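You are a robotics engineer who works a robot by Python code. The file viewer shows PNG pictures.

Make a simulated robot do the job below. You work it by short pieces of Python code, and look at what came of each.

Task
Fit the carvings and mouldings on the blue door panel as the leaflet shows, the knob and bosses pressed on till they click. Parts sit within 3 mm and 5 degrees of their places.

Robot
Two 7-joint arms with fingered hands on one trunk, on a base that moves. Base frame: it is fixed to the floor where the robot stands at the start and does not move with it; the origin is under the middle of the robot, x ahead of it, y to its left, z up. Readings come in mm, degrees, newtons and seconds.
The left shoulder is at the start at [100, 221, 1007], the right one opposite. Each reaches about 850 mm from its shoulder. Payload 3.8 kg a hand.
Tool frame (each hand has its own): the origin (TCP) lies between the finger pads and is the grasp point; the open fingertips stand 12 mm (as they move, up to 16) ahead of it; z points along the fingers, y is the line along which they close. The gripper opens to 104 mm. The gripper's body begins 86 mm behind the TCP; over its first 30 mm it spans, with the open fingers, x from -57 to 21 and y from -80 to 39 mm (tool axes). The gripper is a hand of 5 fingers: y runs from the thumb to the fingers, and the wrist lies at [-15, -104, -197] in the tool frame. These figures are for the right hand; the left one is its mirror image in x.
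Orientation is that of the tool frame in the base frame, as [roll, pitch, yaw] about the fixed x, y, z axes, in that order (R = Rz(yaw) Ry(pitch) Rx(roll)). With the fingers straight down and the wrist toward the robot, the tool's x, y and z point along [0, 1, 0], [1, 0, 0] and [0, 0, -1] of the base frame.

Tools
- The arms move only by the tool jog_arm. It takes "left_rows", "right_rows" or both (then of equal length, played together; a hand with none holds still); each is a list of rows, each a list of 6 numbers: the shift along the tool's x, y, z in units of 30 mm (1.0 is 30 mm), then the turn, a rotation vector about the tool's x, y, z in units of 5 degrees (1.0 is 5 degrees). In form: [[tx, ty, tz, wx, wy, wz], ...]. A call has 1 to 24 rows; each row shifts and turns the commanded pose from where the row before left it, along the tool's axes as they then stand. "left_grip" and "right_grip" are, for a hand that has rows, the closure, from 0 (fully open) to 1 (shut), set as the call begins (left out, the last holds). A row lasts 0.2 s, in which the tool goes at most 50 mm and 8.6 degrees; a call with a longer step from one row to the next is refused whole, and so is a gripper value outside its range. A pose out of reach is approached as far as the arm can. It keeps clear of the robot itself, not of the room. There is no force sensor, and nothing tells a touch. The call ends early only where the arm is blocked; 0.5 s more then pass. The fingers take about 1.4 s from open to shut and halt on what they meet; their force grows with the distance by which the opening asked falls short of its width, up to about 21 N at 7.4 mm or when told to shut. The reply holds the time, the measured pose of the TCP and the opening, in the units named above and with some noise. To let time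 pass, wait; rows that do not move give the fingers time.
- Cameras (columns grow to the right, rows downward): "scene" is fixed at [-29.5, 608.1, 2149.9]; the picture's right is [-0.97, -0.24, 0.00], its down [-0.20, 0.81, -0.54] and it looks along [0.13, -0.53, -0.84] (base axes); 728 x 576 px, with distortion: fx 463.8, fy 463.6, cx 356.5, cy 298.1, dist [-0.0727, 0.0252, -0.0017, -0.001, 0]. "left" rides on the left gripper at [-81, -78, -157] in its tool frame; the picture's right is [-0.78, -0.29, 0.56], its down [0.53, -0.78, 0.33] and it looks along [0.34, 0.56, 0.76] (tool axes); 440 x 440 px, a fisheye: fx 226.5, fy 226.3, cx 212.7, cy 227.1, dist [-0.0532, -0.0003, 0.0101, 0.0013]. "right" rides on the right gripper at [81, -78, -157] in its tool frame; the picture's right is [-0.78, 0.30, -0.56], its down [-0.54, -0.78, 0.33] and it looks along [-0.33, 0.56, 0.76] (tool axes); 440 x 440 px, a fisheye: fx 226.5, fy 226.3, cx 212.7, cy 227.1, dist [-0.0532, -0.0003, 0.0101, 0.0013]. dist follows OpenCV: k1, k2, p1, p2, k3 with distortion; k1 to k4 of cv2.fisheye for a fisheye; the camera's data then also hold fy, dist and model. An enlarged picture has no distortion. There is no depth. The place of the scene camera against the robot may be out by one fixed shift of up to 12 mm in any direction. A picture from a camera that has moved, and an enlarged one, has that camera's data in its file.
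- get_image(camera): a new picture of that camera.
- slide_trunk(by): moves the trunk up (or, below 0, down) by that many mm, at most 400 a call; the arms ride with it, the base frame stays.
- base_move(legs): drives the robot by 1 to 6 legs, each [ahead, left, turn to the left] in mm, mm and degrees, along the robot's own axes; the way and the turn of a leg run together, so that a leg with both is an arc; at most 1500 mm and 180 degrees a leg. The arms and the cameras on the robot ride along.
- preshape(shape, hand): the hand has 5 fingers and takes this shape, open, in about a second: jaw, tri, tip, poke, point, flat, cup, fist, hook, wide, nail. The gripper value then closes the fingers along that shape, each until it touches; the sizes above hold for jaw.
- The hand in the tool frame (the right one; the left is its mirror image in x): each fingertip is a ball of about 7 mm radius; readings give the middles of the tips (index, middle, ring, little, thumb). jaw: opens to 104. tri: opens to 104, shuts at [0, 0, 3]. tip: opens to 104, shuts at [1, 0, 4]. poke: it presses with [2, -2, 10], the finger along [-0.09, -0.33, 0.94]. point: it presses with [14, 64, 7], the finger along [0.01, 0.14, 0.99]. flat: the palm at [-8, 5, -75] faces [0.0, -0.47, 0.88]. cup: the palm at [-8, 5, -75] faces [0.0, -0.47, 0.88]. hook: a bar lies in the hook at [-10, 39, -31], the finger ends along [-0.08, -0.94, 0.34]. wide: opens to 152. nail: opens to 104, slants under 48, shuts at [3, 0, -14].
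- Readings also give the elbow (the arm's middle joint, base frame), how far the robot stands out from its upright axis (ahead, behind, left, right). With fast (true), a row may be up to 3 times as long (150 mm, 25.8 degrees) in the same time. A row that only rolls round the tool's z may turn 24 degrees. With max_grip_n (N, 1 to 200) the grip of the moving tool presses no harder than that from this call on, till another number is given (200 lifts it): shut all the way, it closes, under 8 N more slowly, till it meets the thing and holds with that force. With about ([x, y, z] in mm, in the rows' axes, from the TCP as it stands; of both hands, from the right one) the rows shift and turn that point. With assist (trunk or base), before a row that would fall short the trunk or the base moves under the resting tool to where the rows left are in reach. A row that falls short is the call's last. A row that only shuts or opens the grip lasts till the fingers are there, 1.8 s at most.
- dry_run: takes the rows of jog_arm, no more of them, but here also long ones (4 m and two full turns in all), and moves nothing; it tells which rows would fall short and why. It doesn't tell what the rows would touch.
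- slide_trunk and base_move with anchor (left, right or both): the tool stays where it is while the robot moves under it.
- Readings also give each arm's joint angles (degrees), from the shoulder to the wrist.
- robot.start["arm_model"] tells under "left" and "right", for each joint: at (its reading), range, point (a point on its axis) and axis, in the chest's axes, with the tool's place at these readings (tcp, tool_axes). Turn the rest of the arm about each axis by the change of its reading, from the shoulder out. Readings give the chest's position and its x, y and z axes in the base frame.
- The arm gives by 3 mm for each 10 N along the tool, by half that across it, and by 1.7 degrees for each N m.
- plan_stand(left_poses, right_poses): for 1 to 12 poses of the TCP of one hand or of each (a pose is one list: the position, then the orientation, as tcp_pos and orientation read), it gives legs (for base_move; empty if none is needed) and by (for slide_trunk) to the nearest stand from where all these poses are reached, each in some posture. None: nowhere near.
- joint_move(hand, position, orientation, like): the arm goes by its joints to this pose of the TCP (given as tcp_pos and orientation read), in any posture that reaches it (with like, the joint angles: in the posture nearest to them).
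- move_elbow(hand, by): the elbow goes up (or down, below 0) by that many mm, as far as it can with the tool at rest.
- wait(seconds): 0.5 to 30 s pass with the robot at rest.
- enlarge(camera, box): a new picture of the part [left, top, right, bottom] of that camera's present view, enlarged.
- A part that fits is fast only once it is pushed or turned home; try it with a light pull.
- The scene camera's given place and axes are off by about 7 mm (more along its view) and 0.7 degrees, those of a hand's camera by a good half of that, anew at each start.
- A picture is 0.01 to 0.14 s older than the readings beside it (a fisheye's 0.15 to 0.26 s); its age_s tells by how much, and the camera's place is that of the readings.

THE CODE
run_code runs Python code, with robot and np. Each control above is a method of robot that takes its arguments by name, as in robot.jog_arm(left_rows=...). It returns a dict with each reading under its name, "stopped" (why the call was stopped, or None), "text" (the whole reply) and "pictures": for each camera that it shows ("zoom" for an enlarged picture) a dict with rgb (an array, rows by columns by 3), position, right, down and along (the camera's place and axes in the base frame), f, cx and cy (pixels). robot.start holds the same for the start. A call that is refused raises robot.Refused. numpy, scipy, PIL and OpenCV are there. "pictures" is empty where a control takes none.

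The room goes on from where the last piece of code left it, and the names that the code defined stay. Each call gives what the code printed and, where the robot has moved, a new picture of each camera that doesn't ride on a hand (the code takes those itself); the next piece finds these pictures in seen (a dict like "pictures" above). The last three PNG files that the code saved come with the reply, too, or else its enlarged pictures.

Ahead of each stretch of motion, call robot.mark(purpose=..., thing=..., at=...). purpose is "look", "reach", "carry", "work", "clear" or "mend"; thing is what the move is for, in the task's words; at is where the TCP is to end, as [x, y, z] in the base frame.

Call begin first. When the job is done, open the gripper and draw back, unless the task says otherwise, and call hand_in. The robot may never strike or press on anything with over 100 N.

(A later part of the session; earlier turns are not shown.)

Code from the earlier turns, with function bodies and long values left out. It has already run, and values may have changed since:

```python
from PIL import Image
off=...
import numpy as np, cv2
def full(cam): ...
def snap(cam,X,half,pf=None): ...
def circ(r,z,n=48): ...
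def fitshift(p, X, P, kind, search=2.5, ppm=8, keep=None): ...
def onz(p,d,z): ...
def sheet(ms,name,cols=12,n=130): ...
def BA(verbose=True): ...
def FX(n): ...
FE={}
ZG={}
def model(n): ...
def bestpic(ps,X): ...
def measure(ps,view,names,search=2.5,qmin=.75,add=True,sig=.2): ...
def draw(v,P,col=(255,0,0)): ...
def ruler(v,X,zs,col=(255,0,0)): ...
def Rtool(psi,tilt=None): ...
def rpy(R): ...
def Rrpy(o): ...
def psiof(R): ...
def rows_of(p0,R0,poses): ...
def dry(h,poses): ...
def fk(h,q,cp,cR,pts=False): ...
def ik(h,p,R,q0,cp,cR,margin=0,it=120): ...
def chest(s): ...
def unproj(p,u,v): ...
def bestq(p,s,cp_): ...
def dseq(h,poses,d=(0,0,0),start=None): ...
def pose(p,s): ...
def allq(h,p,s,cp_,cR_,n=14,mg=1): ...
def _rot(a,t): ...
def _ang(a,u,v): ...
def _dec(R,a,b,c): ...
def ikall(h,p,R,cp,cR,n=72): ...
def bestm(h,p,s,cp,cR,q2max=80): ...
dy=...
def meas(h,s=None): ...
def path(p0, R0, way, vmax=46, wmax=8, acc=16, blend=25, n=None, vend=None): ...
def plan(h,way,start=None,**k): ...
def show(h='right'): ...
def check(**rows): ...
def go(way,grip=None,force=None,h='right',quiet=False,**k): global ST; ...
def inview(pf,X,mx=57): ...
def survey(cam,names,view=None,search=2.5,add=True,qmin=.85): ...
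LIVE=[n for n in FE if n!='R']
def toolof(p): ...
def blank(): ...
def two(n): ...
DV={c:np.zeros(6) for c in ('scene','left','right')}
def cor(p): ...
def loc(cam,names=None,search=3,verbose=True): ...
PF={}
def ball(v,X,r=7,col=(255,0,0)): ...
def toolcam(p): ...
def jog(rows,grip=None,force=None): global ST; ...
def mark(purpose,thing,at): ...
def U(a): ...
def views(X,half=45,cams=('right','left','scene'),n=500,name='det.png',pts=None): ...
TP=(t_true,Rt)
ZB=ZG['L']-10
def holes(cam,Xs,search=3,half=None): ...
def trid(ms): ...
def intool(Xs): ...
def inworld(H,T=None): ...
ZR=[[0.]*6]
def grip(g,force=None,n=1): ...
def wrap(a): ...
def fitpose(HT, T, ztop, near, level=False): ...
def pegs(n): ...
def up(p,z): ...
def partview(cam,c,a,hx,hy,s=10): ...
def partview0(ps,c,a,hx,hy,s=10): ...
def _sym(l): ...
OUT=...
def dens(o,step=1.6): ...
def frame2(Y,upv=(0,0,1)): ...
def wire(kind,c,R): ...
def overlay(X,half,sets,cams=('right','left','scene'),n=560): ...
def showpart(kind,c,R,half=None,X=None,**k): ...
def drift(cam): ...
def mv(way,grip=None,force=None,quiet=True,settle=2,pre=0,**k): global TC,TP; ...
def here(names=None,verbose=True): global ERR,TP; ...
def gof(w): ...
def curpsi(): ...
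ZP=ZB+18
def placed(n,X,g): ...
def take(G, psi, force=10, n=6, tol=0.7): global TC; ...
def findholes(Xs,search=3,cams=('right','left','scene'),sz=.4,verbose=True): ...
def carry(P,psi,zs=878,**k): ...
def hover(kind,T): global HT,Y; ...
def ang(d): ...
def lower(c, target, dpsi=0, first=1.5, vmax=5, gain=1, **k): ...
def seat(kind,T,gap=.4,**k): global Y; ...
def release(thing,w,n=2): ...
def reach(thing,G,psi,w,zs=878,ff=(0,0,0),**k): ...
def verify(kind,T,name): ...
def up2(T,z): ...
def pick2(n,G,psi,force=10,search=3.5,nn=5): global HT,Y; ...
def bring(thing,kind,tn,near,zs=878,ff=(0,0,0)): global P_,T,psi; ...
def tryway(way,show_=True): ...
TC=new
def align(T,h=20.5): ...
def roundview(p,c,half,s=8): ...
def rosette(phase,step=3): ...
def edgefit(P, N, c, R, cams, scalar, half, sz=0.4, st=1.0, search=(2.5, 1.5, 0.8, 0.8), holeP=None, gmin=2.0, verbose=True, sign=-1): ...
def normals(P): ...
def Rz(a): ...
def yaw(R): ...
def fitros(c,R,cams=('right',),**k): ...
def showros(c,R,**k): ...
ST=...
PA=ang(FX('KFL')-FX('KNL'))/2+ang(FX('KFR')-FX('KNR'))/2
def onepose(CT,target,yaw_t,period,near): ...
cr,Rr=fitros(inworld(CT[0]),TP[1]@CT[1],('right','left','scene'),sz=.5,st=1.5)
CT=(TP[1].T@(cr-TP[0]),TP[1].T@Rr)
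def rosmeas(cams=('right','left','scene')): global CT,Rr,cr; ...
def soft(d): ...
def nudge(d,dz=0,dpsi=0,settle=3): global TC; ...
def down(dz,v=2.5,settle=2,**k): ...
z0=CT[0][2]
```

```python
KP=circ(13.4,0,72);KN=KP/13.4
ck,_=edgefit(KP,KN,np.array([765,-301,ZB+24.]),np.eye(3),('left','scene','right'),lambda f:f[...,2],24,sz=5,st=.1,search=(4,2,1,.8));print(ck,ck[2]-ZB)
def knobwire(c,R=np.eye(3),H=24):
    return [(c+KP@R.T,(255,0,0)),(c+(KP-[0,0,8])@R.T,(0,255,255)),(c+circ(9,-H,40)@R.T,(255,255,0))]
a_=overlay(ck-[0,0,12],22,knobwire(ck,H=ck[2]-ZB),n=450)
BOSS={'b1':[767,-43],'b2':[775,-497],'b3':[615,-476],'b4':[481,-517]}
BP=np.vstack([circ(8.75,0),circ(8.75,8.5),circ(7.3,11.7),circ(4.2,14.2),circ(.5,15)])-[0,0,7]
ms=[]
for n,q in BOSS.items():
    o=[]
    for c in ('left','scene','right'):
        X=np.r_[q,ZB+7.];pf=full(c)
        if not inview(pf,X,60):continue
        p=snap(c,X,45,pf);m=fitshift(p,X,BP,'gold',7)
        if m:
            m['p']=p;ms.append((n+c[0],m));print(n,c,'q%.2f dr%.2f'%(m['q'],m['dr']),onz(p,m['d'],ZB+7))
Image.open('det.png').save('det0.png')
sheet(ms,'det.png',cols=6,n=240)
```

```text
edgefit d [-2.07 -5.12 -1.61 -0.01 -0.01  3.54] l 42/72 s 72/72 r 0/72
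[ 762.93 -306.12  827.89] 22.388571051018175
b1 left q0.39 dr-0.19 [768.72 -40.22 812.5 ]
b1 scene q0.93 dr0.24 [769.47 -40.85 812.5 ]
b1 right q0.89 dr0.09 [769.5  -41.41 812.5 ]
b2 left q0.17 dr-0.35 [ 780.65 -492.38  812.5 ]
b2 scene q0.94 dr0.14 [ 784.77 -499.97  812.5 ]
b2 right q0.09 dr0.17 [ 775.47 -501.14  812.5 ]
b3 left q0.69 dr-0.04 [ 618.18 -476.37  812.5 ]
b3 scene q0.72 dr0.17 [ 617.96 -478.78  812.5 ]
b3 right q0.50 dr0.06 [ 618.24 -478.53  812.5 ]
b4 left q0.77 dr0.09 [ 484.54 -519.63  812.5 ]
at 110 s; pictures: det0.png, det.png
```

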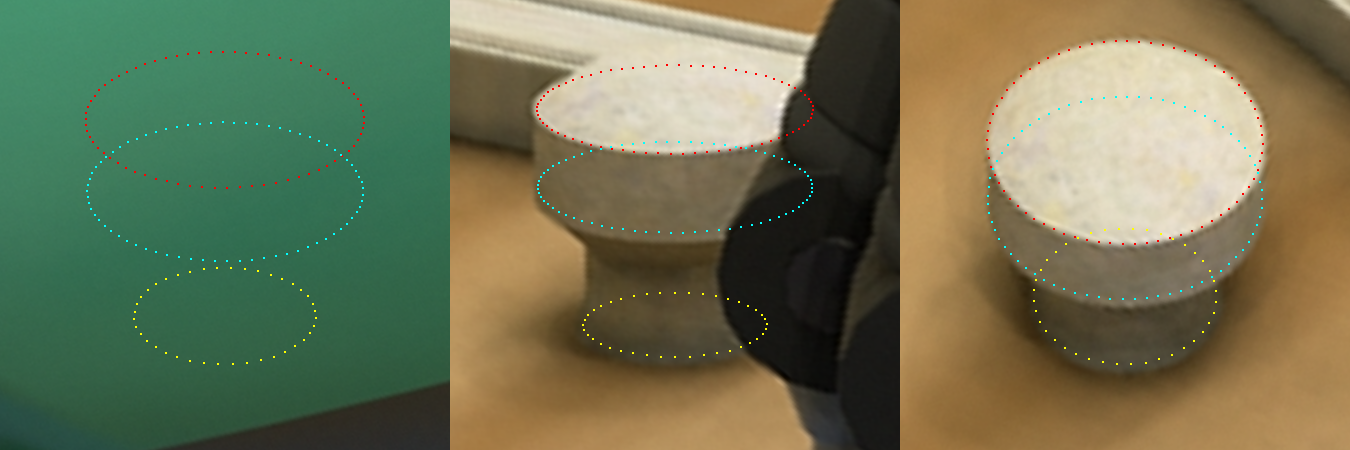

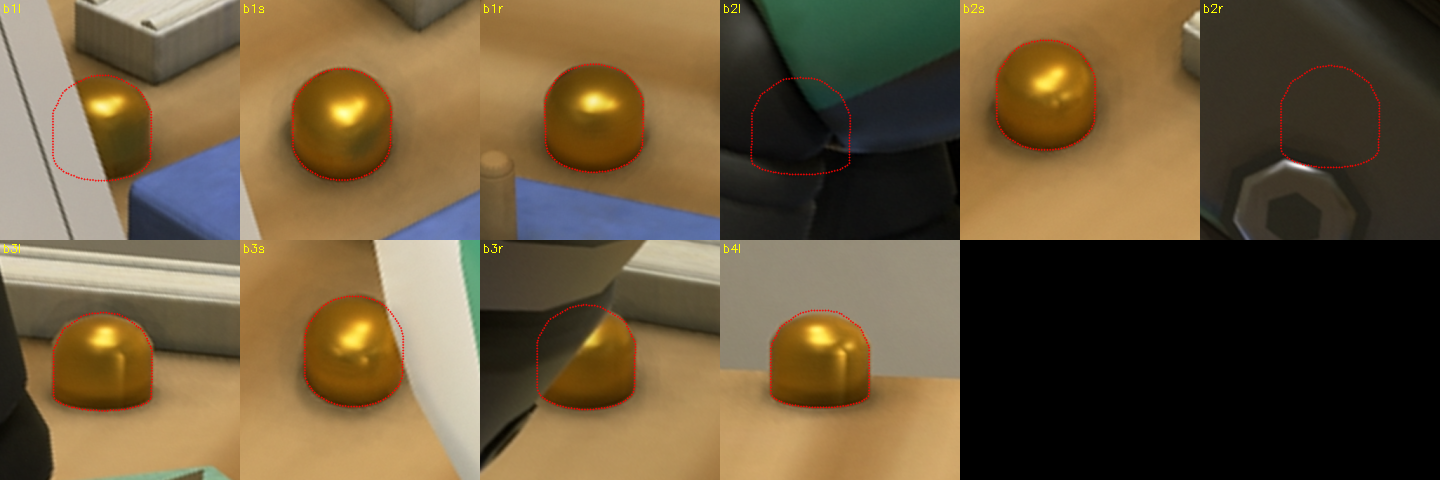

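```python
BOSS={'b1':[769.5,-41.1],'b2':[784.8,-500],'b3':[618,-478.6],'b4':[484.5,-519.6]}
new=(TC[0]-[0,0,.6],TC[1]);jog(rows_of(*TC,[new]));TC=new
release('rosette carving',58)
ck=np.array([762.4,-305.2,ZB+23.3]);G=ck+[0,0,-4.5+3.7]
mark('reach','knob',G)
mv([(up(TC[0],868),curpsi())],settle=0,acc=10)
mv([(up(TC[0],886),curpsi()),(up(G-ERR[0],884),15),(G-ERR[0]+[0,0,15],15)],grip=gof(40),vend=6,settle=3,quiet=False)
here();PF['left'],_=loc('left')
KP=circ(13.6,0,72);KN=KP/13.6
def fitknob(c,R=np.eye(3),cams=('right','left','scene'),**k): return edgefit(KP,KN,c,R,cams,lambda f:f[...,2],24,**k)
def knobwire(c,R=np.eye(3),H=23.5):
    return [(c+KP@R.T,(255,0,0)),(c+(KP-[0,0,9])@R.T,(0,255,255)),(c+circ(9,-H,40)@R.T,(255,255,0))]
ck,_=fitknob(ck,sz=3,st=.1);print(ck,ck[2]-ZB)
cr,Rr=fitros(up(FX('C'),ZP+18),Rz(PA),('left','scene'),sz=1,st=1.5);print('rosette',cr-up(FX('C'),ZP),yaw(Rr)-PA,Rr[:,2])
VV=overlay(ck-[0,0,10],28,knobwire(ck,H=ck[2]-ZB),n=450)
```

```text
open 61.4 tips [[8.5, 38.7, 3.5], [-8.7, 35.6, 4.5], [-0.1, -38.2, 2.6]] tcp [618.2, -152.5, 850.5]
t 115.5 right [ 764.  -304.4  848.5] rpy [-179.5, 0.1, 105.1] psi 15.1 open 40.0 q [ 31  35 -26  89  38 -63   6] elb [ 356 -442 1014] 
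   tips [[8.9, 26.5, 3.9], [-8.4, 28.0, 3.4], [-24.6, -6.7, -54.7], [-36.7, -8.1, -62.3], [-0.1, -27.7, 2.9]]
right n 10 dv [-1.06 -0.46 -0.04  0.07  0.09  0.1 ] res 0.14 []
  tool [ 763.5  -304.6   842.66] psi 15.07 err [ 2.42  1.04 -3.69] [-0.06  0.35  0.07] reading-map [0.5  0.2  5.84]
left n 17 dv [ 0.32  0.8  -1.26  0.09  0.1   0.01] res 0.13 []
  edgefit d [ 0.85 -1.26 -1.04 -0.   -0.    0.74] r 71/72 l 49/72 s 70/72
[ 763.25 -306.46  827.77] 22.263394898693264
  edgefit d [ 0.04  0.19  0.45 -0.33 -0.18  0.41] l 127/136 s 115/136
rosette [ 0.04  0.19 18.45] 0.4076665251914875 [-0.    0.01  1.  ]
at 116 s; pictures: scene, det.png
```

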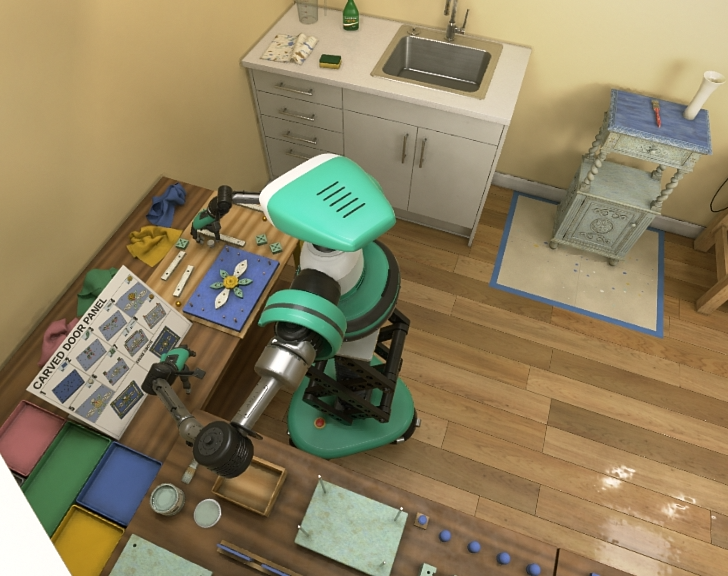

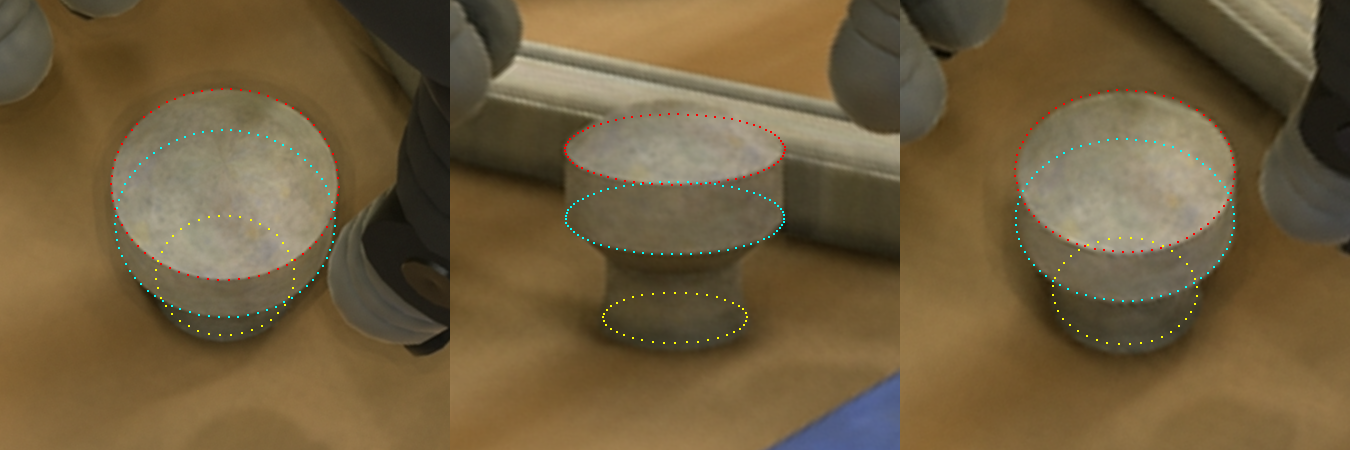

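```python
G=ck+[0,0,-.9]-0.6*U(15)
def lower2(c,target,dpsi=0,**k):
    t=np.array(target,float);t[:2]=c[:2]+soft((t-c)[:2]);lower(c,t,dpsi,**k)
lower2(TP[0],G,settle=2)
here(verbose=False);print(TP[0]-G)
take(G,15,force=16,n=6)
here()
ck2,Rk=fitknob(ck,sz=.5,st=4);print(ck2-ck,Rk[:,2])
KT=(TP[1].T@(ck2-TP[0]),TP[1].T@Rk);print(KT[0])
VV=overlay(ck-[0,0,10],28,knobwire(ck2,Rk,H=22.6),n=450)
```

```text
corr [ -0.46  -1.11 -15.8 ] 0.00
[-0.1   0.22  0.51]
corr [ 0.    0.   -0.51] 0 open 19.9 tips [[9.1, 17.3, 3.6], [-8.3, 16.8, 3.4], [0.0, -16.9, 3.0]]
right n 10 dv [-0.56 -0.12 -0.59  0.14  0.01 -0.01] res 0.13 []
  tool [ 762.56 -306.8   826.88] psi 15.04 err [ 1.94 -0.05 -3.16] [-0.08  0.28  0.04] reading-map [ 1.74 -1.1   4.52]
  edgefit d [ 0.18 -0.29  0.42 -1.7   1.66 -0.96] r 57/72 l 34/72 s 53/72
[ 0.18 -0.29  0.42] [0.03 0.03 1.  ]
[-0.17  0.84 -1.31]
at 119 s; pictures: scene, det.png
```

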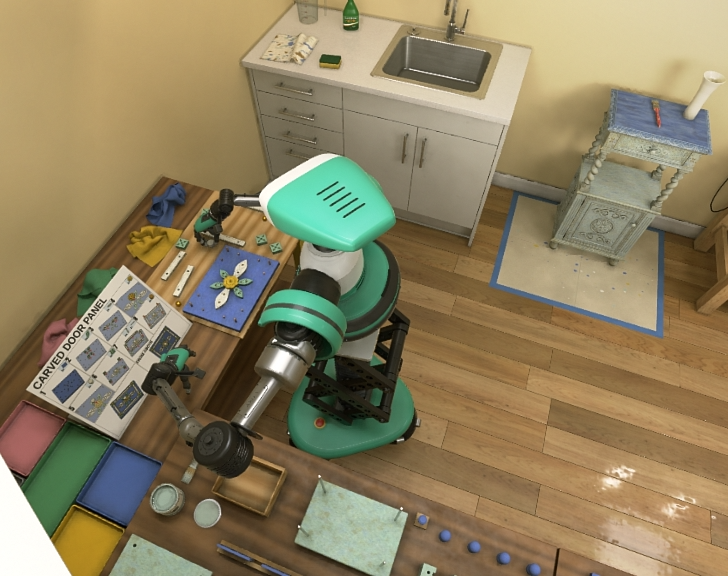

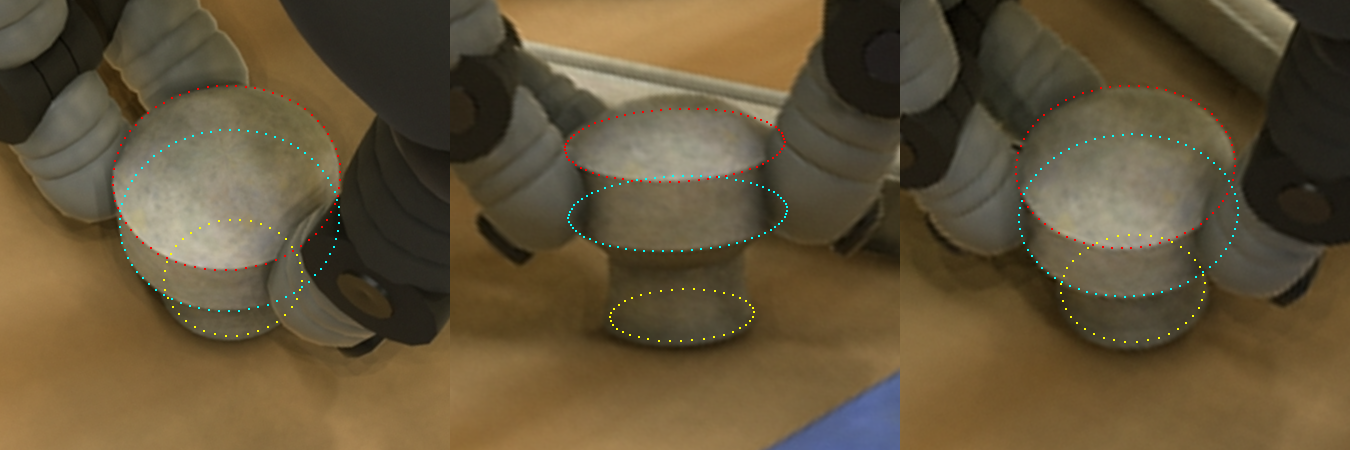

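```python
HK=23.0
foot=KT[0]+KT[1]@np.array([0,0,-HK]);print(foot)
P_=up(FX('C'),ZP+29+3)-Rtool(15)@foot
mark('carry','knob',P_-[0,0,11])
carry(P_-np.array([1.2,.6,-3.4]),15,zs=898)
def knobmeas():
    global ck,Rk,KT
    here();PF['left'],_=loc('left',verbose=False)
    ck,Rk=fitknob(inworld(KT[0]),TP[1]@KT[1],sz=.5,st=3);KT=(TP[1].T@(ck-TP[0]),TP[1].T@Rk)
    print('top',ck-up(FX('C'),ZP),'foot',ck-HK*Rk[:,2]-up(FX('C'),ZP),'up',Rk[:,2],'KT',KT[0])
    w=knobwire(ck,Rk,H=HK);w[2]=(ck+circ(9.3,-HK,40)@Rk.T,(255,0,255))
    return overlay(ck-[0,0,16],24,w,n=520)
VV=knobmeas()
```

```text
[-0.65  0.14 21.67]
right n 15 dv [-0.9  -1.22 -2.51  0.06  0.02  0.  ] res 0.09 []
  tool [ 614.28 -152.59  877.63] psi 15.06 err [ 1.15  1.06 -2.95] [-0.11  0.36  0.06] reading-map [ 1.92 -0.01  4.47]
  edgefit d [-0.23  0.    0.56 -0.39  0.39  3.88] r 46/72 l 28/72 s 20/72
top [ 0.28  1.11 55.99] foot [-0.52  0.21 33.02] up [0.04 0.04 1.  ] KT [-0.11  0.62 -1.87]
at 122 s; pictures: scene, det.png
```

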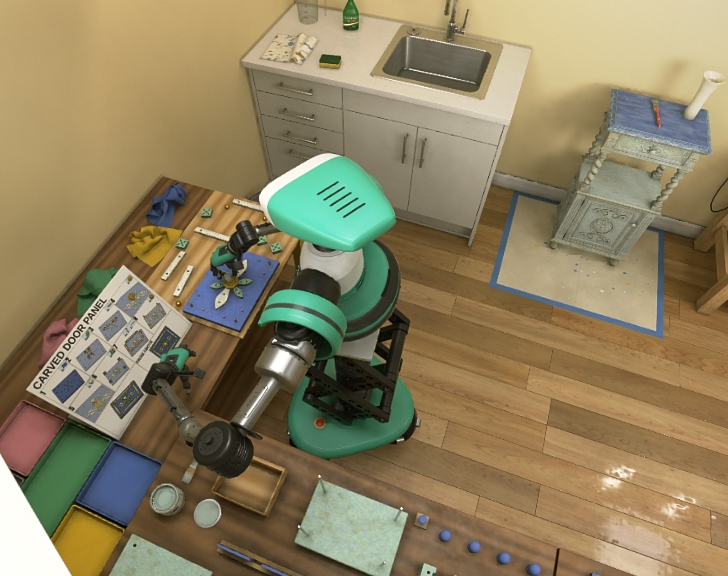

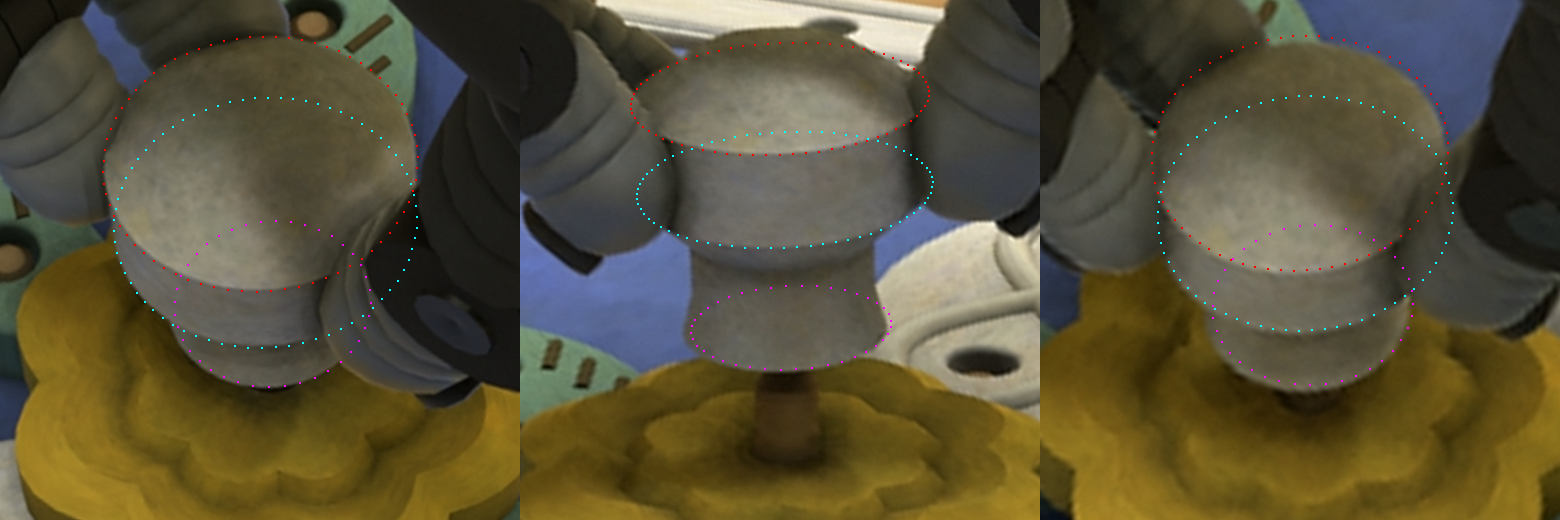

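```python
def fitknob(c,R=np.eye(3),cams=('right','left','scene'),**k):
    # top edge only where it is a true edge; the domed far side is left to the robust loss
    return edgefit(KP,KN,c,R,cams,lambda f:f[...,2],24,**k)
mark('work','knob',up(FX('C'),ZP+43))
down(8,v=2)
VV=knobmeas();show()
```

```text
right n 15 dv [-0.84 -0.22 -1.38  0.01  0.01 -0.01] res 0.09 []
  tool [ 614.77 -153.18  869.03] psi 15.08 err [ 1.64  0.47 -3.55] [-0.1   0.37  0.08] reading-map [0.93 0.18 5.67]
  edgefit d [ 0.06 -0.06 -0.11  0.38  0.04  2.08] r 43/72 l 33/72 s 32/72
top [ 0.83  0.46 47.29] foot [ 0.04 -0.31 24.32] up [0.03 0.03 1.  ] KT [-0.18  0.66 -1.77]
t 123.6 right [ 615.7 -153.   874.7] rpy [-179.5, 0.0, 105.1] psi 15.1 open 19.9 q [ 19  33 -38 124  17 -80  34] elb [ 309 -428  980] 
   tips [[8.2, 15.8, 4.0], [-8.3, 16.8, 3.4], [-25.0, -4.0, -65.3], [-37.3, -5.5, -70.8], [0.0, -16.9, 3.0]]
at 124 s; pictures: scene, det.png
```

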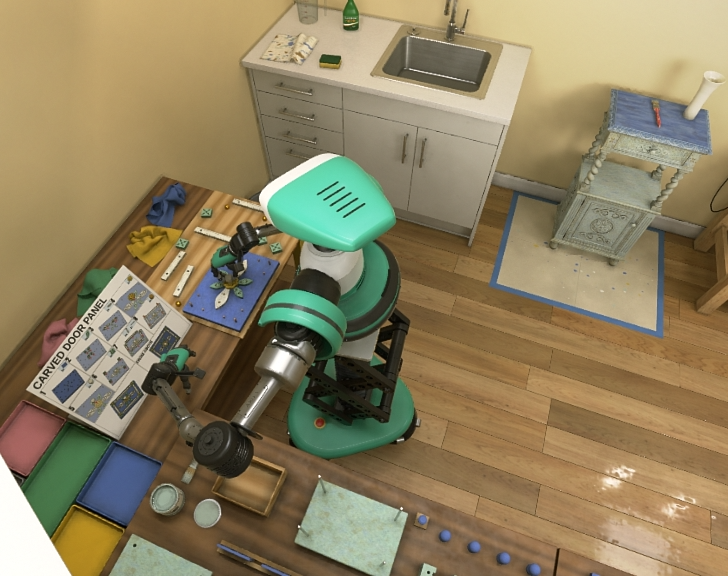

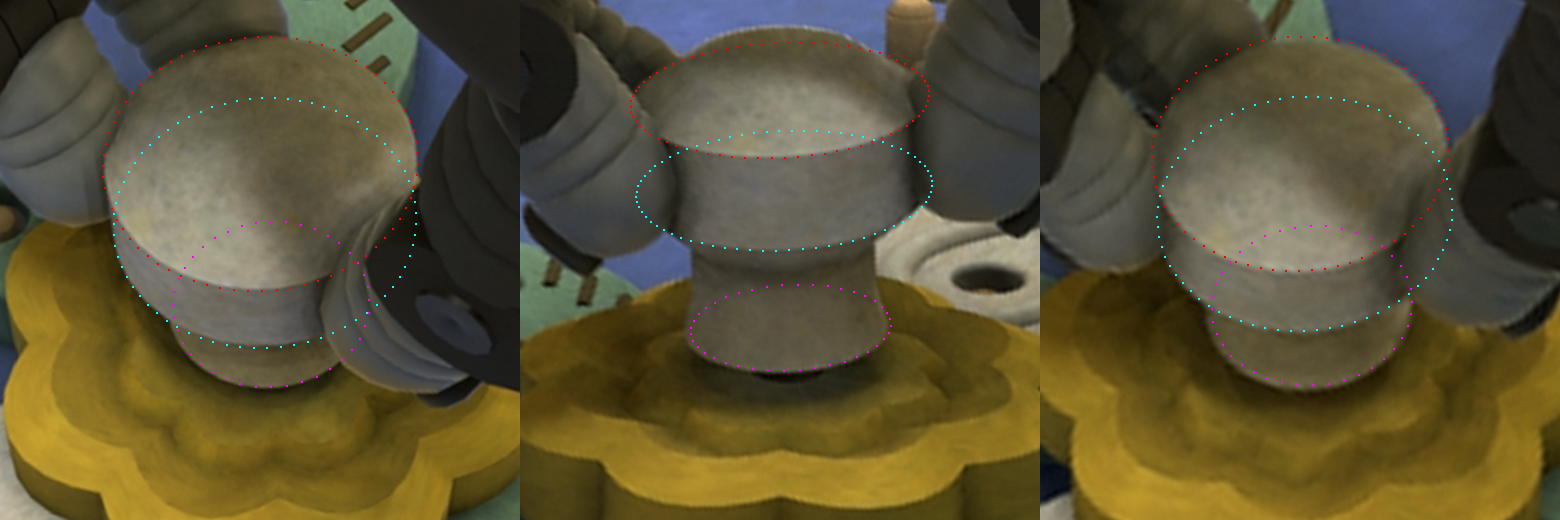

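```python
down(7,v=2)
VV=knobmeas();show()
```

```text
right n 15 dv [-0.74 -0.49 -1.34  0.09  0.01 -0.08] res 0.09 []
  tool [ 614.4  -153.12  864.87] psi 15.03 err [ 1.26  0.54 -0.71] [-0.1   0.11  0.03] reading-map [1.2  0.02 5.13]
  edgefit d [-0.68 -0.4   0.67  1.1  -1.11  1.99] r 49/72 l 31/72 s 42/72
top [-0.22  0.12 43.8 ] foot [-0.45 -0.22 20.81] up [0.01 0.01 1.  ] KT [-0.4  -0.1  -2.44]
t 125.1 right [ 615.6 -153.1  870. ] rpy [-179.7, 0.1, 105.1] psi 15.1 open 20.3 q [ 19  33 -38 123  16 -79  34] elb [ 306 -430  978] 
   tips [[8.2, 15.8, 4.0], [-8.3, 16.8, 3.4], [-25.0, -4.0, -65.3], [-37.3, -5.5, -70.8], [0.3, -18.1, 3.2]]
at 125 s; pictures: scene, det.png
```

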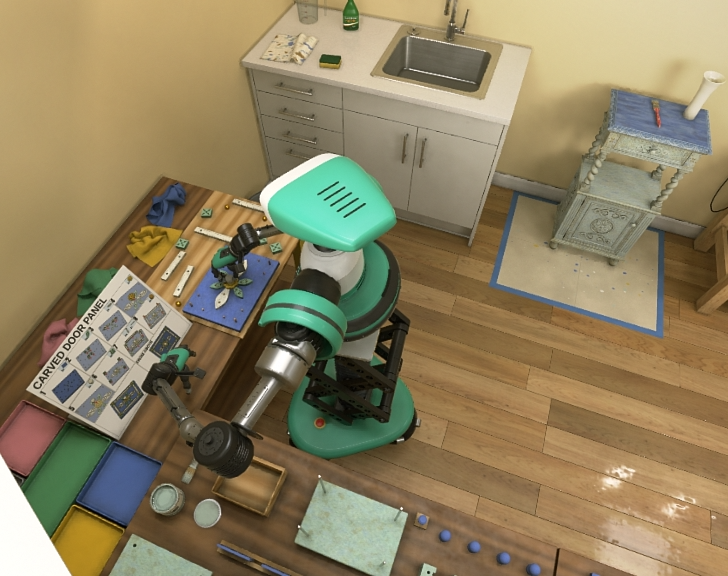

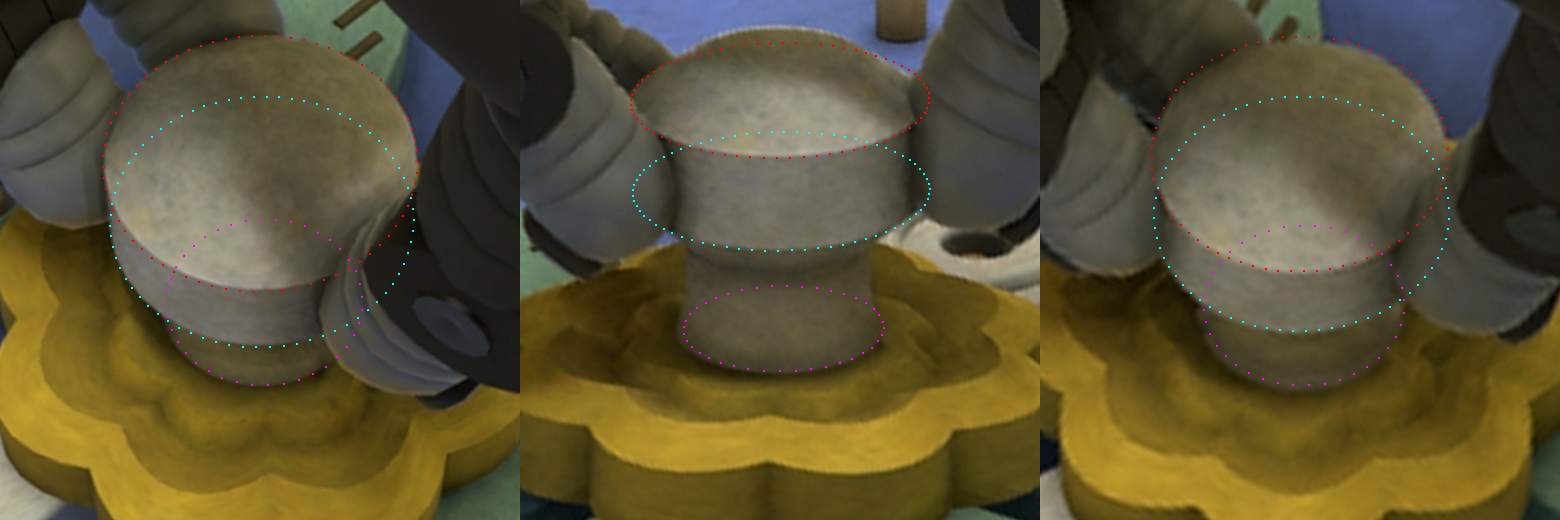

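```python
down(4.5,v=2,force=21,grip=1.0)
VV=knobmeas();show()
```

```text
right n 15 dv [-0.95 -1.33 -1.15  0.11 -0.01  0.02] res 0.06 []
  tool [ 614.56 -153.02  863.89] psi 15.01 err [1.43 0.63 2.81] [ 0.02 -0.09  0.01] reading-map [ 1.34 -0.08  4.81]
  edgefit d [ 0.03 -0.19  0.7   0.61 -0.15  1.44] r 50/72 l 30/72 s 39/72
top [-0.04  0.02 43.52] foot [-0.12 -0.03 20.52] up [0. 0. 1.] KT [-0.59 -0.12 -3.13]
t 126.2 right [ 615.9 -153.1  868.7] rpy [-179.9, 0.2, 105.0] psi 15.0 open 19.7 q [ 18  33 -38 123  16 -79  34] elb [ 305 -430  980] 
   tips [[7.4, 15.4, 3.1], [-8.7, 15.6, 2.4], [-25.0, -4.0, -65.3], [-37.3, -5.5, -70.8], [-1.1, -18.2, 3.7]]
at 126 s; pictures: scene, det.png
```

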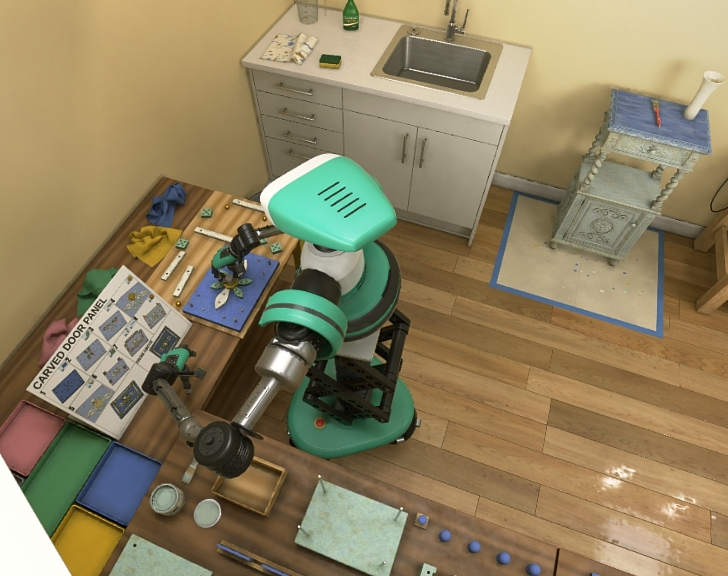

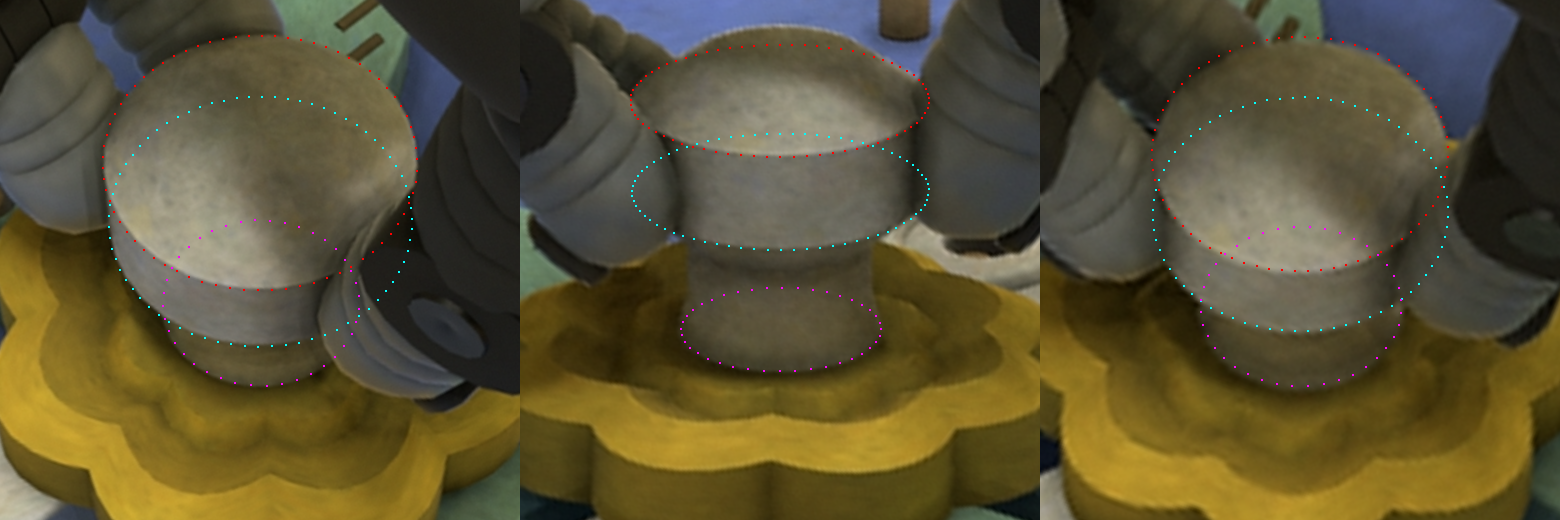

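```python
mv([(TC[0]+[0,0,6.6],TC[1])],vmax=4,acc=4,settle=0)
mv([(TC[0]+[0,0,4.0],TC[1])],vmax=2,acc=2,pre=2,grip=1.0,force=1.5,settle=2)
KT=(KT[0]+[0,0,4.5],KT[1])
VV=knobmeas();show();drift('scene')
```

```text
right n 15 dv [-1.99 -0.7  -0.59  0.06 -0.06  0.04] res 0.08 []
  tool [ 614.1  -152.9   867.39] psi 15.07 err [ 0.96  0.76 -4.29] [-0.09  0.4   0.07] reading-map [1.7  0.3  4.91]
  edgefit d [ 0.51 -0.47  0.68  1.08 -0.3  -1.21] r 48/72 l 32/72 s 39/72
top [ 0.   -0.32 43.2 ] foot [-0.15  0.02 20.2 ] up [ 0.01 -0.01  1.  ] KT [-1.17  0.24  0.69]
t 129.0 right [ 615.8 -152.6  872.3] rpy [-179.5, 0.1, 104.9] psi 14.9 open 21.8 q [ 19  33 -38 124  16 -80  34] elb [ 305 -425  980] 
   tips [[8.3, 16.7, 3.9], [-8.8, 17.6, 3.8], [-26.0, -6.3, -59.1], [-35.1, -7.4, -65.7], [0.1, -18.7, 2.4]]
scene peg 6 [-0.17  0.13] [0.04 0.09]
scene hole 9 [-0.33  0.02] [0.28 0.08]
at 130 s; pictures: scene, det.png
```

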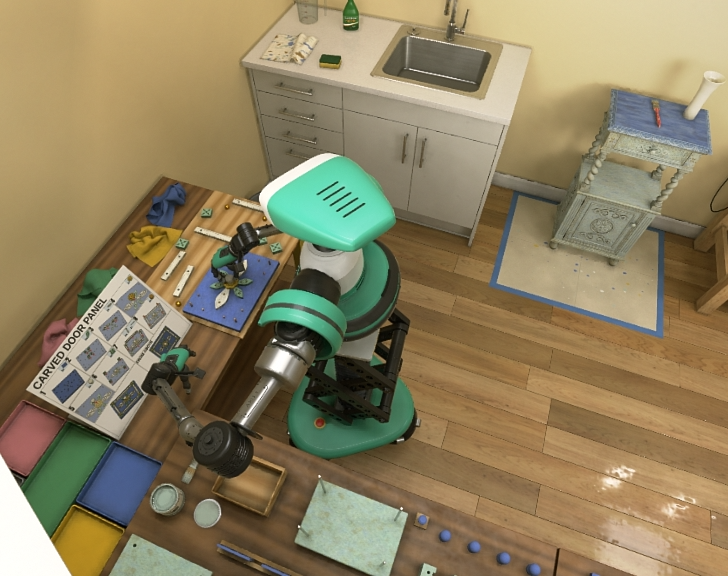

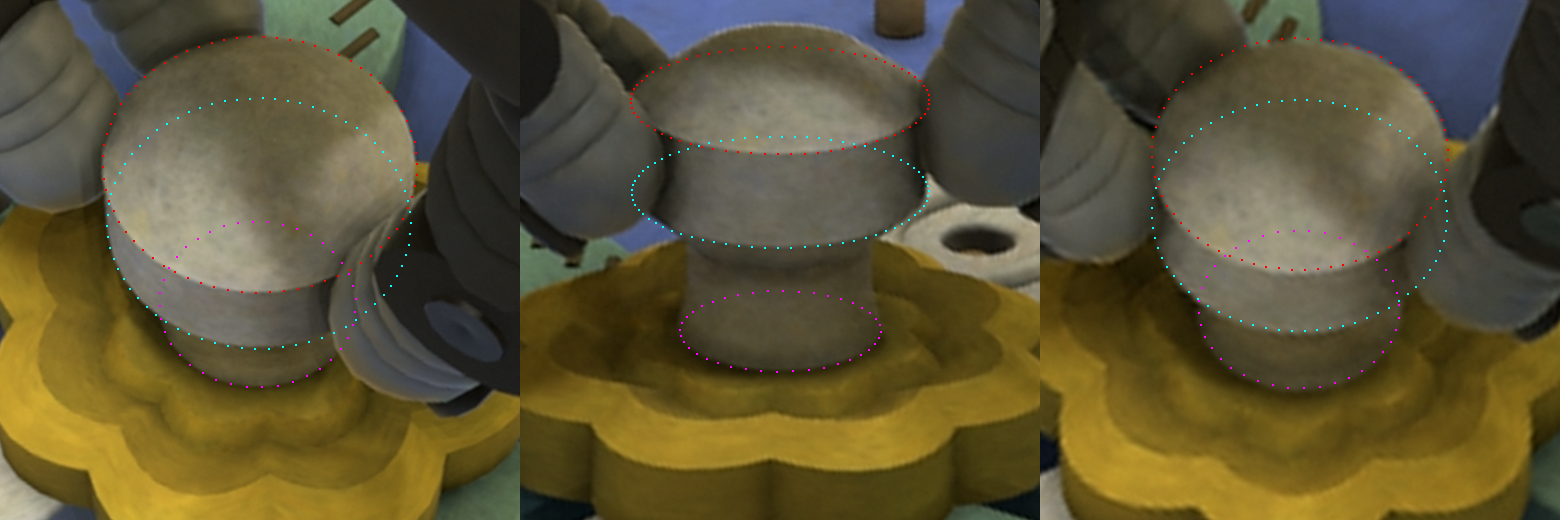

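```python
src16=r'''
_o=dens(OUT['B'],1.2);_o=_o[np.abs(_o).min(1)<17];BPn=np.c_[_o,np.zeros(len(_o))]
BN=np.array([[np.sign(x),0,0] if abs(x)>abs(y) else [0,np.sign(y),0] for x,y in _o],float)
BPn=np.vstack([BPn,circ(3.75,0,36)]);BN=np.vstack([BN,-circ(1,0,36)])
def fitblock(c,R,cams=('right','left','scene'),**k): return edgefit(BPn,BN,c,R,cams,lambda f:1.5*f[...,1]-.5*f[...,0],34,**k)
'''
exec(src16)
BY={}
for n,y0 in (('B1',39),('B2',38),('B3',0),('B4',14)):
    c_,R_=fitblock(FX(n),Rz(y0),('left','scene'),sz=.1,st=.1);BY[n]=yaw(R_);print(n,c_,BY[n])
e=np.array([1.3,.5,-3.5])
def Wp(p,z): return up(p,z)-e
def tour(b,s1,k,s2): return [(Wp(FX(b),890),s1),(Wp(FX(b),818),s1),(Wp(FX(b),890),s1),(Wp(FX(k),890),s2),(Wp(FX(k),836),s2),(Wp(FX(k),890),s2)]
s0=[(up(TC[0],894),15)]
for s2 in (-6.2,83.8):
    for s3 in (-6.2,83.8):
        tryway(s0+tour('B1',BY['B1'],'KNR',s2)+tour('B2',BY['B2'],'KNL',s3))
tryway(s0+tour('B3',0,'KFL',-6.2)+tour('B4',14,'KFR',-6.2))
VV=showpart('B',FX('B2'),Rz(BY['B2']),cams=('left','scene'),n=350)
```

```text
edgefit d [-0.13  0.17 -0.07 -0.03 -0.01 -2.3 ] l 134/144 s 144/144
B1 [ 525.06 -351.    819.46] 36.697267109596915
  edgefit d [ 0.04  0.22 -0.04 -0.05 -0.02 -5.83] l 143/144 s 49/144
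B2 [ 591.57 -374.59  819.49] 32.17003857339706
  edgefit d [-0.89  0.29  0.05 -0.02 -0.04 -1.07] l 144/144 s 144/144
B3 [ 872.09 -283.11  819.58] -1.0680991513759146
  edgefit d [-0.91  0.39  0.05 -0.05 -0.04  0.37] l 141/144 s 144/144
B4 [ 848.07 -448.54  819.58] 14.37455102033883
right hand would fall short: row 5, 6, 7, 8 (row 5: joint 4 at its end (1 is at the shoulder); short by 41.0 mm and 21.0 degrees; another posture of the arm reaches the last pose; with assist the robot looks for a place from which the rows are in reach)
right hand would fall short: row 5, 6, 7, 8 (row 5: joint 4 at its end (1 is at the shoulder); short by 41.0 mm and 21.0 degrees; another posture of the arm reaches the last pose; with assist the robot looks for a place from which the rows are in reach)
every row is in reach
every row is in reach
every row is in reach
at 130 s; pictures: scene, det.png
```

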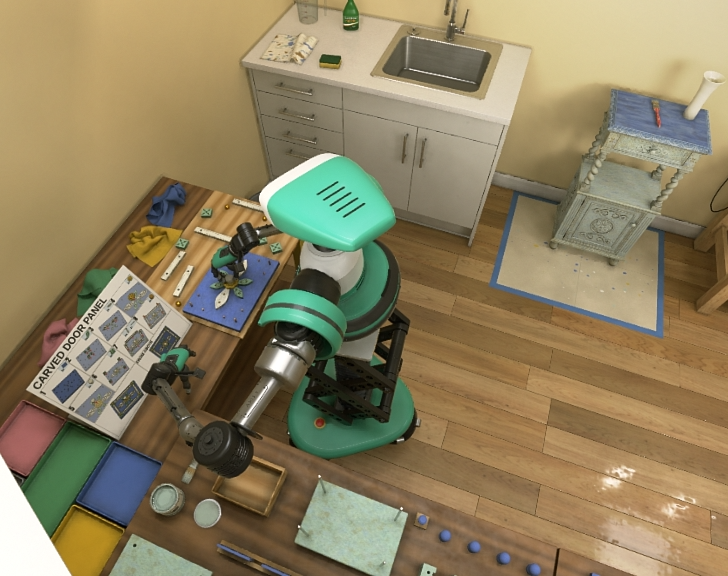

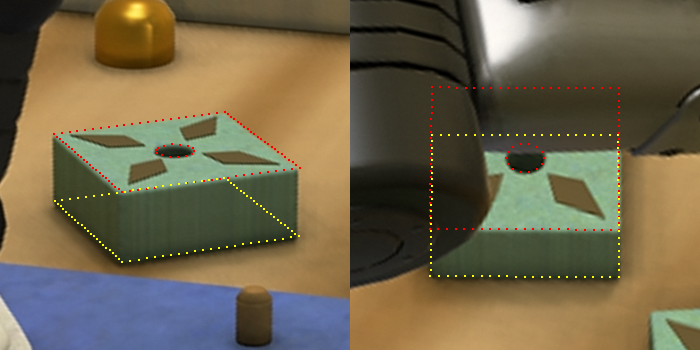

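```python
for c in ('scene','left','right'):
    ms=survey(c,LIVE,add=False)
    print(c,' '.join('%s%s'%(n,np.round((onz(m['p'],m['d'],FX(n)[2])-FX(n))[:2],1)) for n,m in ms))
print(DV);blank()
```

```text
scene M1b[-0.1  0.1] M1t[-0.9  0. ] M2b[-0.3 -0.1] M2t[-0.4 -0.1] M3t[-0.2  0. ] M4t[-0.2  0.1] B1[-0.1  0.2] B3[-0.7 -0. ] B4[-0.7 -0. ] KFL[-0.2  0.1] KNL[-0.1  0.3] KNR[-0.1  0.4] pFl[-0.2  0.1] pNl[-0.1  0.1] pNr[-0.2  0.4] pLf[-0.2  0.1] pLn[-0.2  0.1] pRn[-0.1  0.2]
left M1b[0.3 0. ] M1t[-0.5  0. ] M2b[ 0.1 -0.1] M2t[ 0.1 -0.1] M3b[0.1 0. ] M3t[ 0.1 -0.1] B1[ 0.3 -0.1] B2[0.2 0.2] B3[ 0.1 -0.5] B4[-0.2  0. ] KNL[-0.1  0. ] pFl[0.1 0. ] pNl[-0.2  0.1] pNr[-0.   0.1] pLf[0. 0.] pLn[-0.1  0.1]
right M1b[0.  0.1] M2b[-0.1 -0.2] M3b[-0.  -0.2] M4b[-0.1  0.3] B1[-0.  -0.1] B2[ 0.  -0.3] KNL[-0.  -0.1] KNR[-0.1 -0.1] pFl[ 0.  -0.2] pNl[-0.1 -0.1] pNr[-0.2 -0.1] pLf[-0.  -0.1] pLn[0.1 0.1] pRf[-0.  -0.1] pRn[-0.1 -0.1]
{'scene': array([-0.02, -0.04,  0.  , -0.  ,  0.  ,  0.  ]), 'left': array([-0.05,  1.77, -0.9 ,  0.15,  0.05,  0.01]), 'right': array([-1.99, -0.7 , -0.59,  0.06, -0.06,  0.04])}
at 130 s; pictures: x.png
```

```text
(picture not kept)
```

```python
for n,d in (('M1t',-.65),('B3',-.55),('B4',-.55)):FE[n]['xy'][0]+=d
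release('knob',38)
G=up(FX('B1'),ZB+12.3)
mark('reach','first corner block',G)
mv([(up(TC[0],896),curpsi()),(Wp(G,890),BY['B1']),(G-e+[0,0,.5],BY['B1'])],grip=gof(49),force=10,vend=6,settle=3,quiet=False)
here();PF['left'],_=loc('left')
ZG['h']=ZP+10.1
def addholes(names,cams=('left','scene'),g='h',lim=1.6):
    for n in names:
        X=up(FX(n),ZG[g]);y=findholes([X],cams=cams,sz=.15,verbose=False)[0]
        if y is not None and np.linalg.norm(y-X)<lim:
            FE['h'+n]=dict(xy=y[:2],g=g,kind='hole')
            if 'h'+n not in LIVE:LIVE.append('h'+n)
        print(n,None if y is None else (y-X).round(1),end='; ')
    print()
addholes([a+b for a in ('lNL','lNR','lFL','lFR','sL','sR') for b in 'bt'])
a_=views(FX('C'),100,('left',),500,None);b_=views(G,45,('right',),500,None)
Image.fromarray(np.hstack([v['rgb'] for v in a_+b_])).save('det.png')
```

```text
open 37.4 tips [[9.5, 25.5, 4.3], [-8.4, 27.0, 4.0], [-0.5, -26.8, 3.2]] tcp [615.5, -152.4, 872.8]
t 133.8 right [ 525.2 -352.5  825. ] rpy [-179.9, -0.1, 126.9] psi 36.9 open 48.3 q [-38  64  13 126  64 -42 -14] elb [ 159 -552 1109] 
   tips [[8.7, 32.0, 3.9], [-9.0, 31.2, 4.1], [-25.1, -7.2, -55.2], [-35.6, -8.2, -62.2], [0.2, -32.7, 3.4]]
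right n 14 dv [-1.7  -0.06 -1.39 -0.03 -0.02 -0.  ] res 0.06 []
  tool [ 524.03 -351.31  819.57] psi 36.84 err [ 0.14  0.36 -2.24] [0.11 0.26 0.14] reading-map [ 1.17 -1.19  5.43]
left n 17 dv [-0.26  1.84 -0.62  0.18  0.06  0.03] res 0.09 []
lNLb [-0.3  0.5  0. ]; lNLt [-0.2  0.8  0. ]; lNRb [-0.1  0.9 -0. ]; lNRt [0.  0.9 0. ]; lFLb [-0.5  0.5 -0. ]; lFLt [-0.6  0.6  0. ]; lFRb None; lFRt [-0.4  0.6 -0. ]; sLb [ 0.   0.8 -0. ]; sLt [-0.7  0.9  0. ]; sRb [-0.6 -0.2  0. ]; sRt [-0.8 -0.1 -0. ];
at 134 s; pictures: scene, det.png
```

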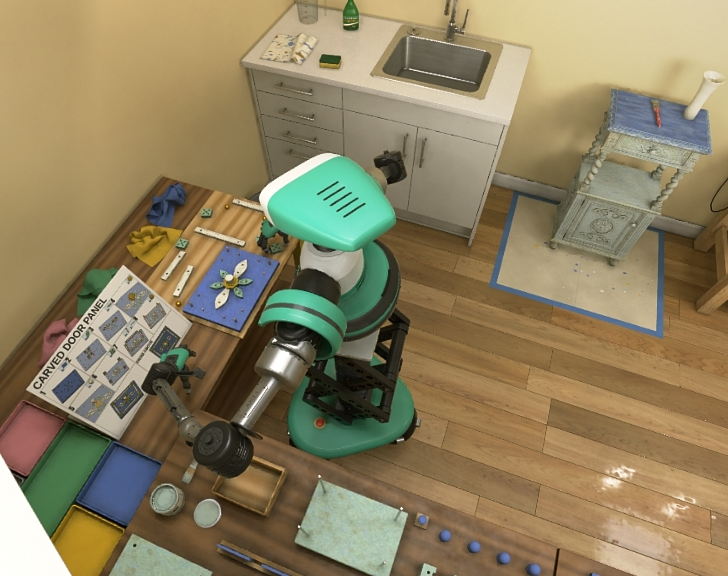

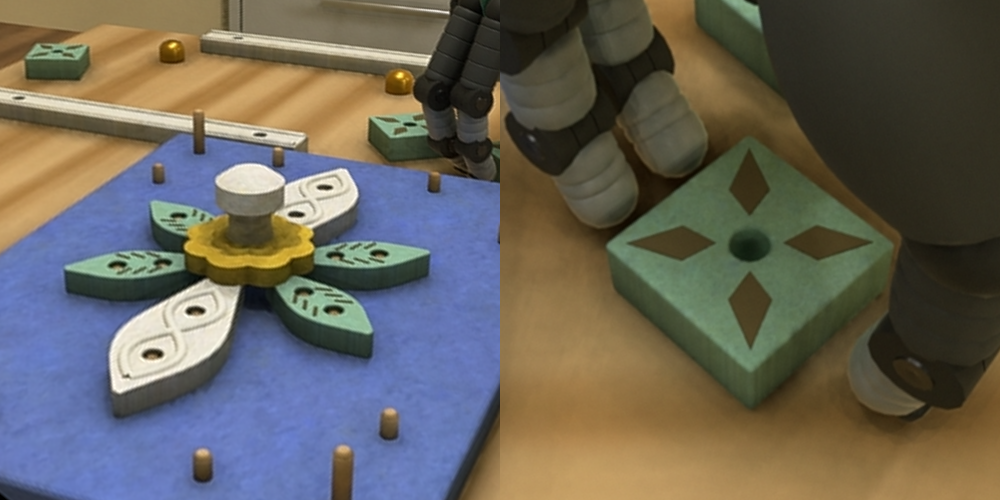

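```python
src17=r'''
def pickblock(n,G):
    global BT,cb,Rb
    take(G,BY[n],10,6);LIVE.remove(n);here(verbose=False)
    cb,Rb=fitblock(FX(n),Rz(BY[n]),('right',),sz=.05,st=.1,search=(3.5,2,1,.8));BT=(TP[1].T@(cb-TP[0]),TP[1].T@Rb);print('BT',BT[0],'yaw',yaw(Rb)-psiof(TP[1]))
    return 27<ST['right_opening']<38
def blockmeas(k,n=420):
    global BT,cb,Rb,off,dy
    here();PF['left'],_=loc('left',verbose=False)
    cb,Rb=fitblock(inworld(BT[0]),TP[1]@BT[1],sz=.4,st=1.);BT=(TP[1].T@(cb-TP[0]),TP[1].T@Rb)
    off=cb-14*Rb[:,2]-up(FX(k),ZP);dy=(yaw(Rb)-PA+45)%90-45
    print('bottom vs peg',off,'yaw %.1f'%dy,'up',Rb[:,2],'BT',BT[0],'open',ST['right_opening'])
    return showpart('B',cb,Rb,n=n)
def bringblock(thing,k,near,zs,e):
    P_,psi=onepose(BT,up(FX(k),ZP+24+14+3),PA,90,near)
    if k in LIVE:LIVE.remove(k)
    mark('carry',thing,P_-[0,0,27]);carry(P_-e,psi-.2,zs,quiet=False)
    return blockmeas(k)
def setblock(k):
    # small errors are taken out on the way down, larger ones first
    global VV
    for i in range(3):
        if np.linalg.norm(off[:2])<1.15:break
        nudge(-off,25.8-off[2],-dy*.9);VV=blockmeas(k)
    else: return False
    z0=BT[0][2];d=np.r_[soft(-off[:2])*.7,0];R=Rz(-dy*.9)@TC[1];P=TC[0]+d
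    mv([(P-[0,0,min(1.5,off[2]-24.2)],R),(P-[0,0,off[2]-19],R)],vmax=3,wmax=2,acc=2.5,blend=.3,settle=2)
    VV=blockmeas(k)
    if abs(BT[0][2]-z0)>.9 or Rb[2,2]<np.cos(np.radians(3)):return False
    R=Rz(-dy*.9)@TC[1];P=TC[0]+np.r_[soft(-off[:2])*.5,0]
    mv([(P-[0,0,off[2]-.3],R)],vmax=6,wmax=2,acc=3,settle=2)
    VV=blockmeas(k)
    return off[2]<1.3
'''
exec(src17)
if pickblock('B1',G): VV=bringblock('first corner block','KNR',84,874,np.array([.3,.5,-2.8]))
else: views(G,45)
```

```text
corr [ 0.    0.   -1.76] 0 open 30.4 tips [[8.5, 22.4, 3.2], [-8.7, 20.6, 4.5], [0.1, -25.0, 2.9]]
  edgefit d [-2.94 -1.32  0.01 -0.04 -0.01 -3.17] r 123/144
BT [-0.19 -1.92 -0.69] yaw -3.3137472147246854
t 138.9 right [ 518.7 -267.8  869.3] rpy [-179.8, -0.3, 177.2] psi 87.2 open 31.4 q [  6  66 -21 122  91 -66 -57] elb [ 255 -549 1093] 
   tips [[9.2, 22.0, 4.0], [-8.7, 20.6, 4.5], [-25.9, -4.8, -65.0], [-37.0, -5.8, -70.1], [0.2, -25.9, 3.0]]
right n 3 dv [-3.07 -2.59 -0.05 -0.01 -0.02  0.03] res 0.42 []
  tool [ 518.14 -266.79  862.88] psi 87.19 err [ 2.1   0.69 -3.73] [-0.05  0.42  0.27] reading-map [ 0.56 -1.01  6.42]
  edgefit d [-0.47 -0.5   0.93 -1.09  0.93  1.29] r 97/144 l 4/144 s 16/144
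bottom vs peg [ 1.08 -0.57 27.  ] yaw 1.4 up [0.02 0.02 1.  ] BT [ 0.27 -2.45 -1.61] open 31.4
at 139 s; pictures: scene, det.png
```

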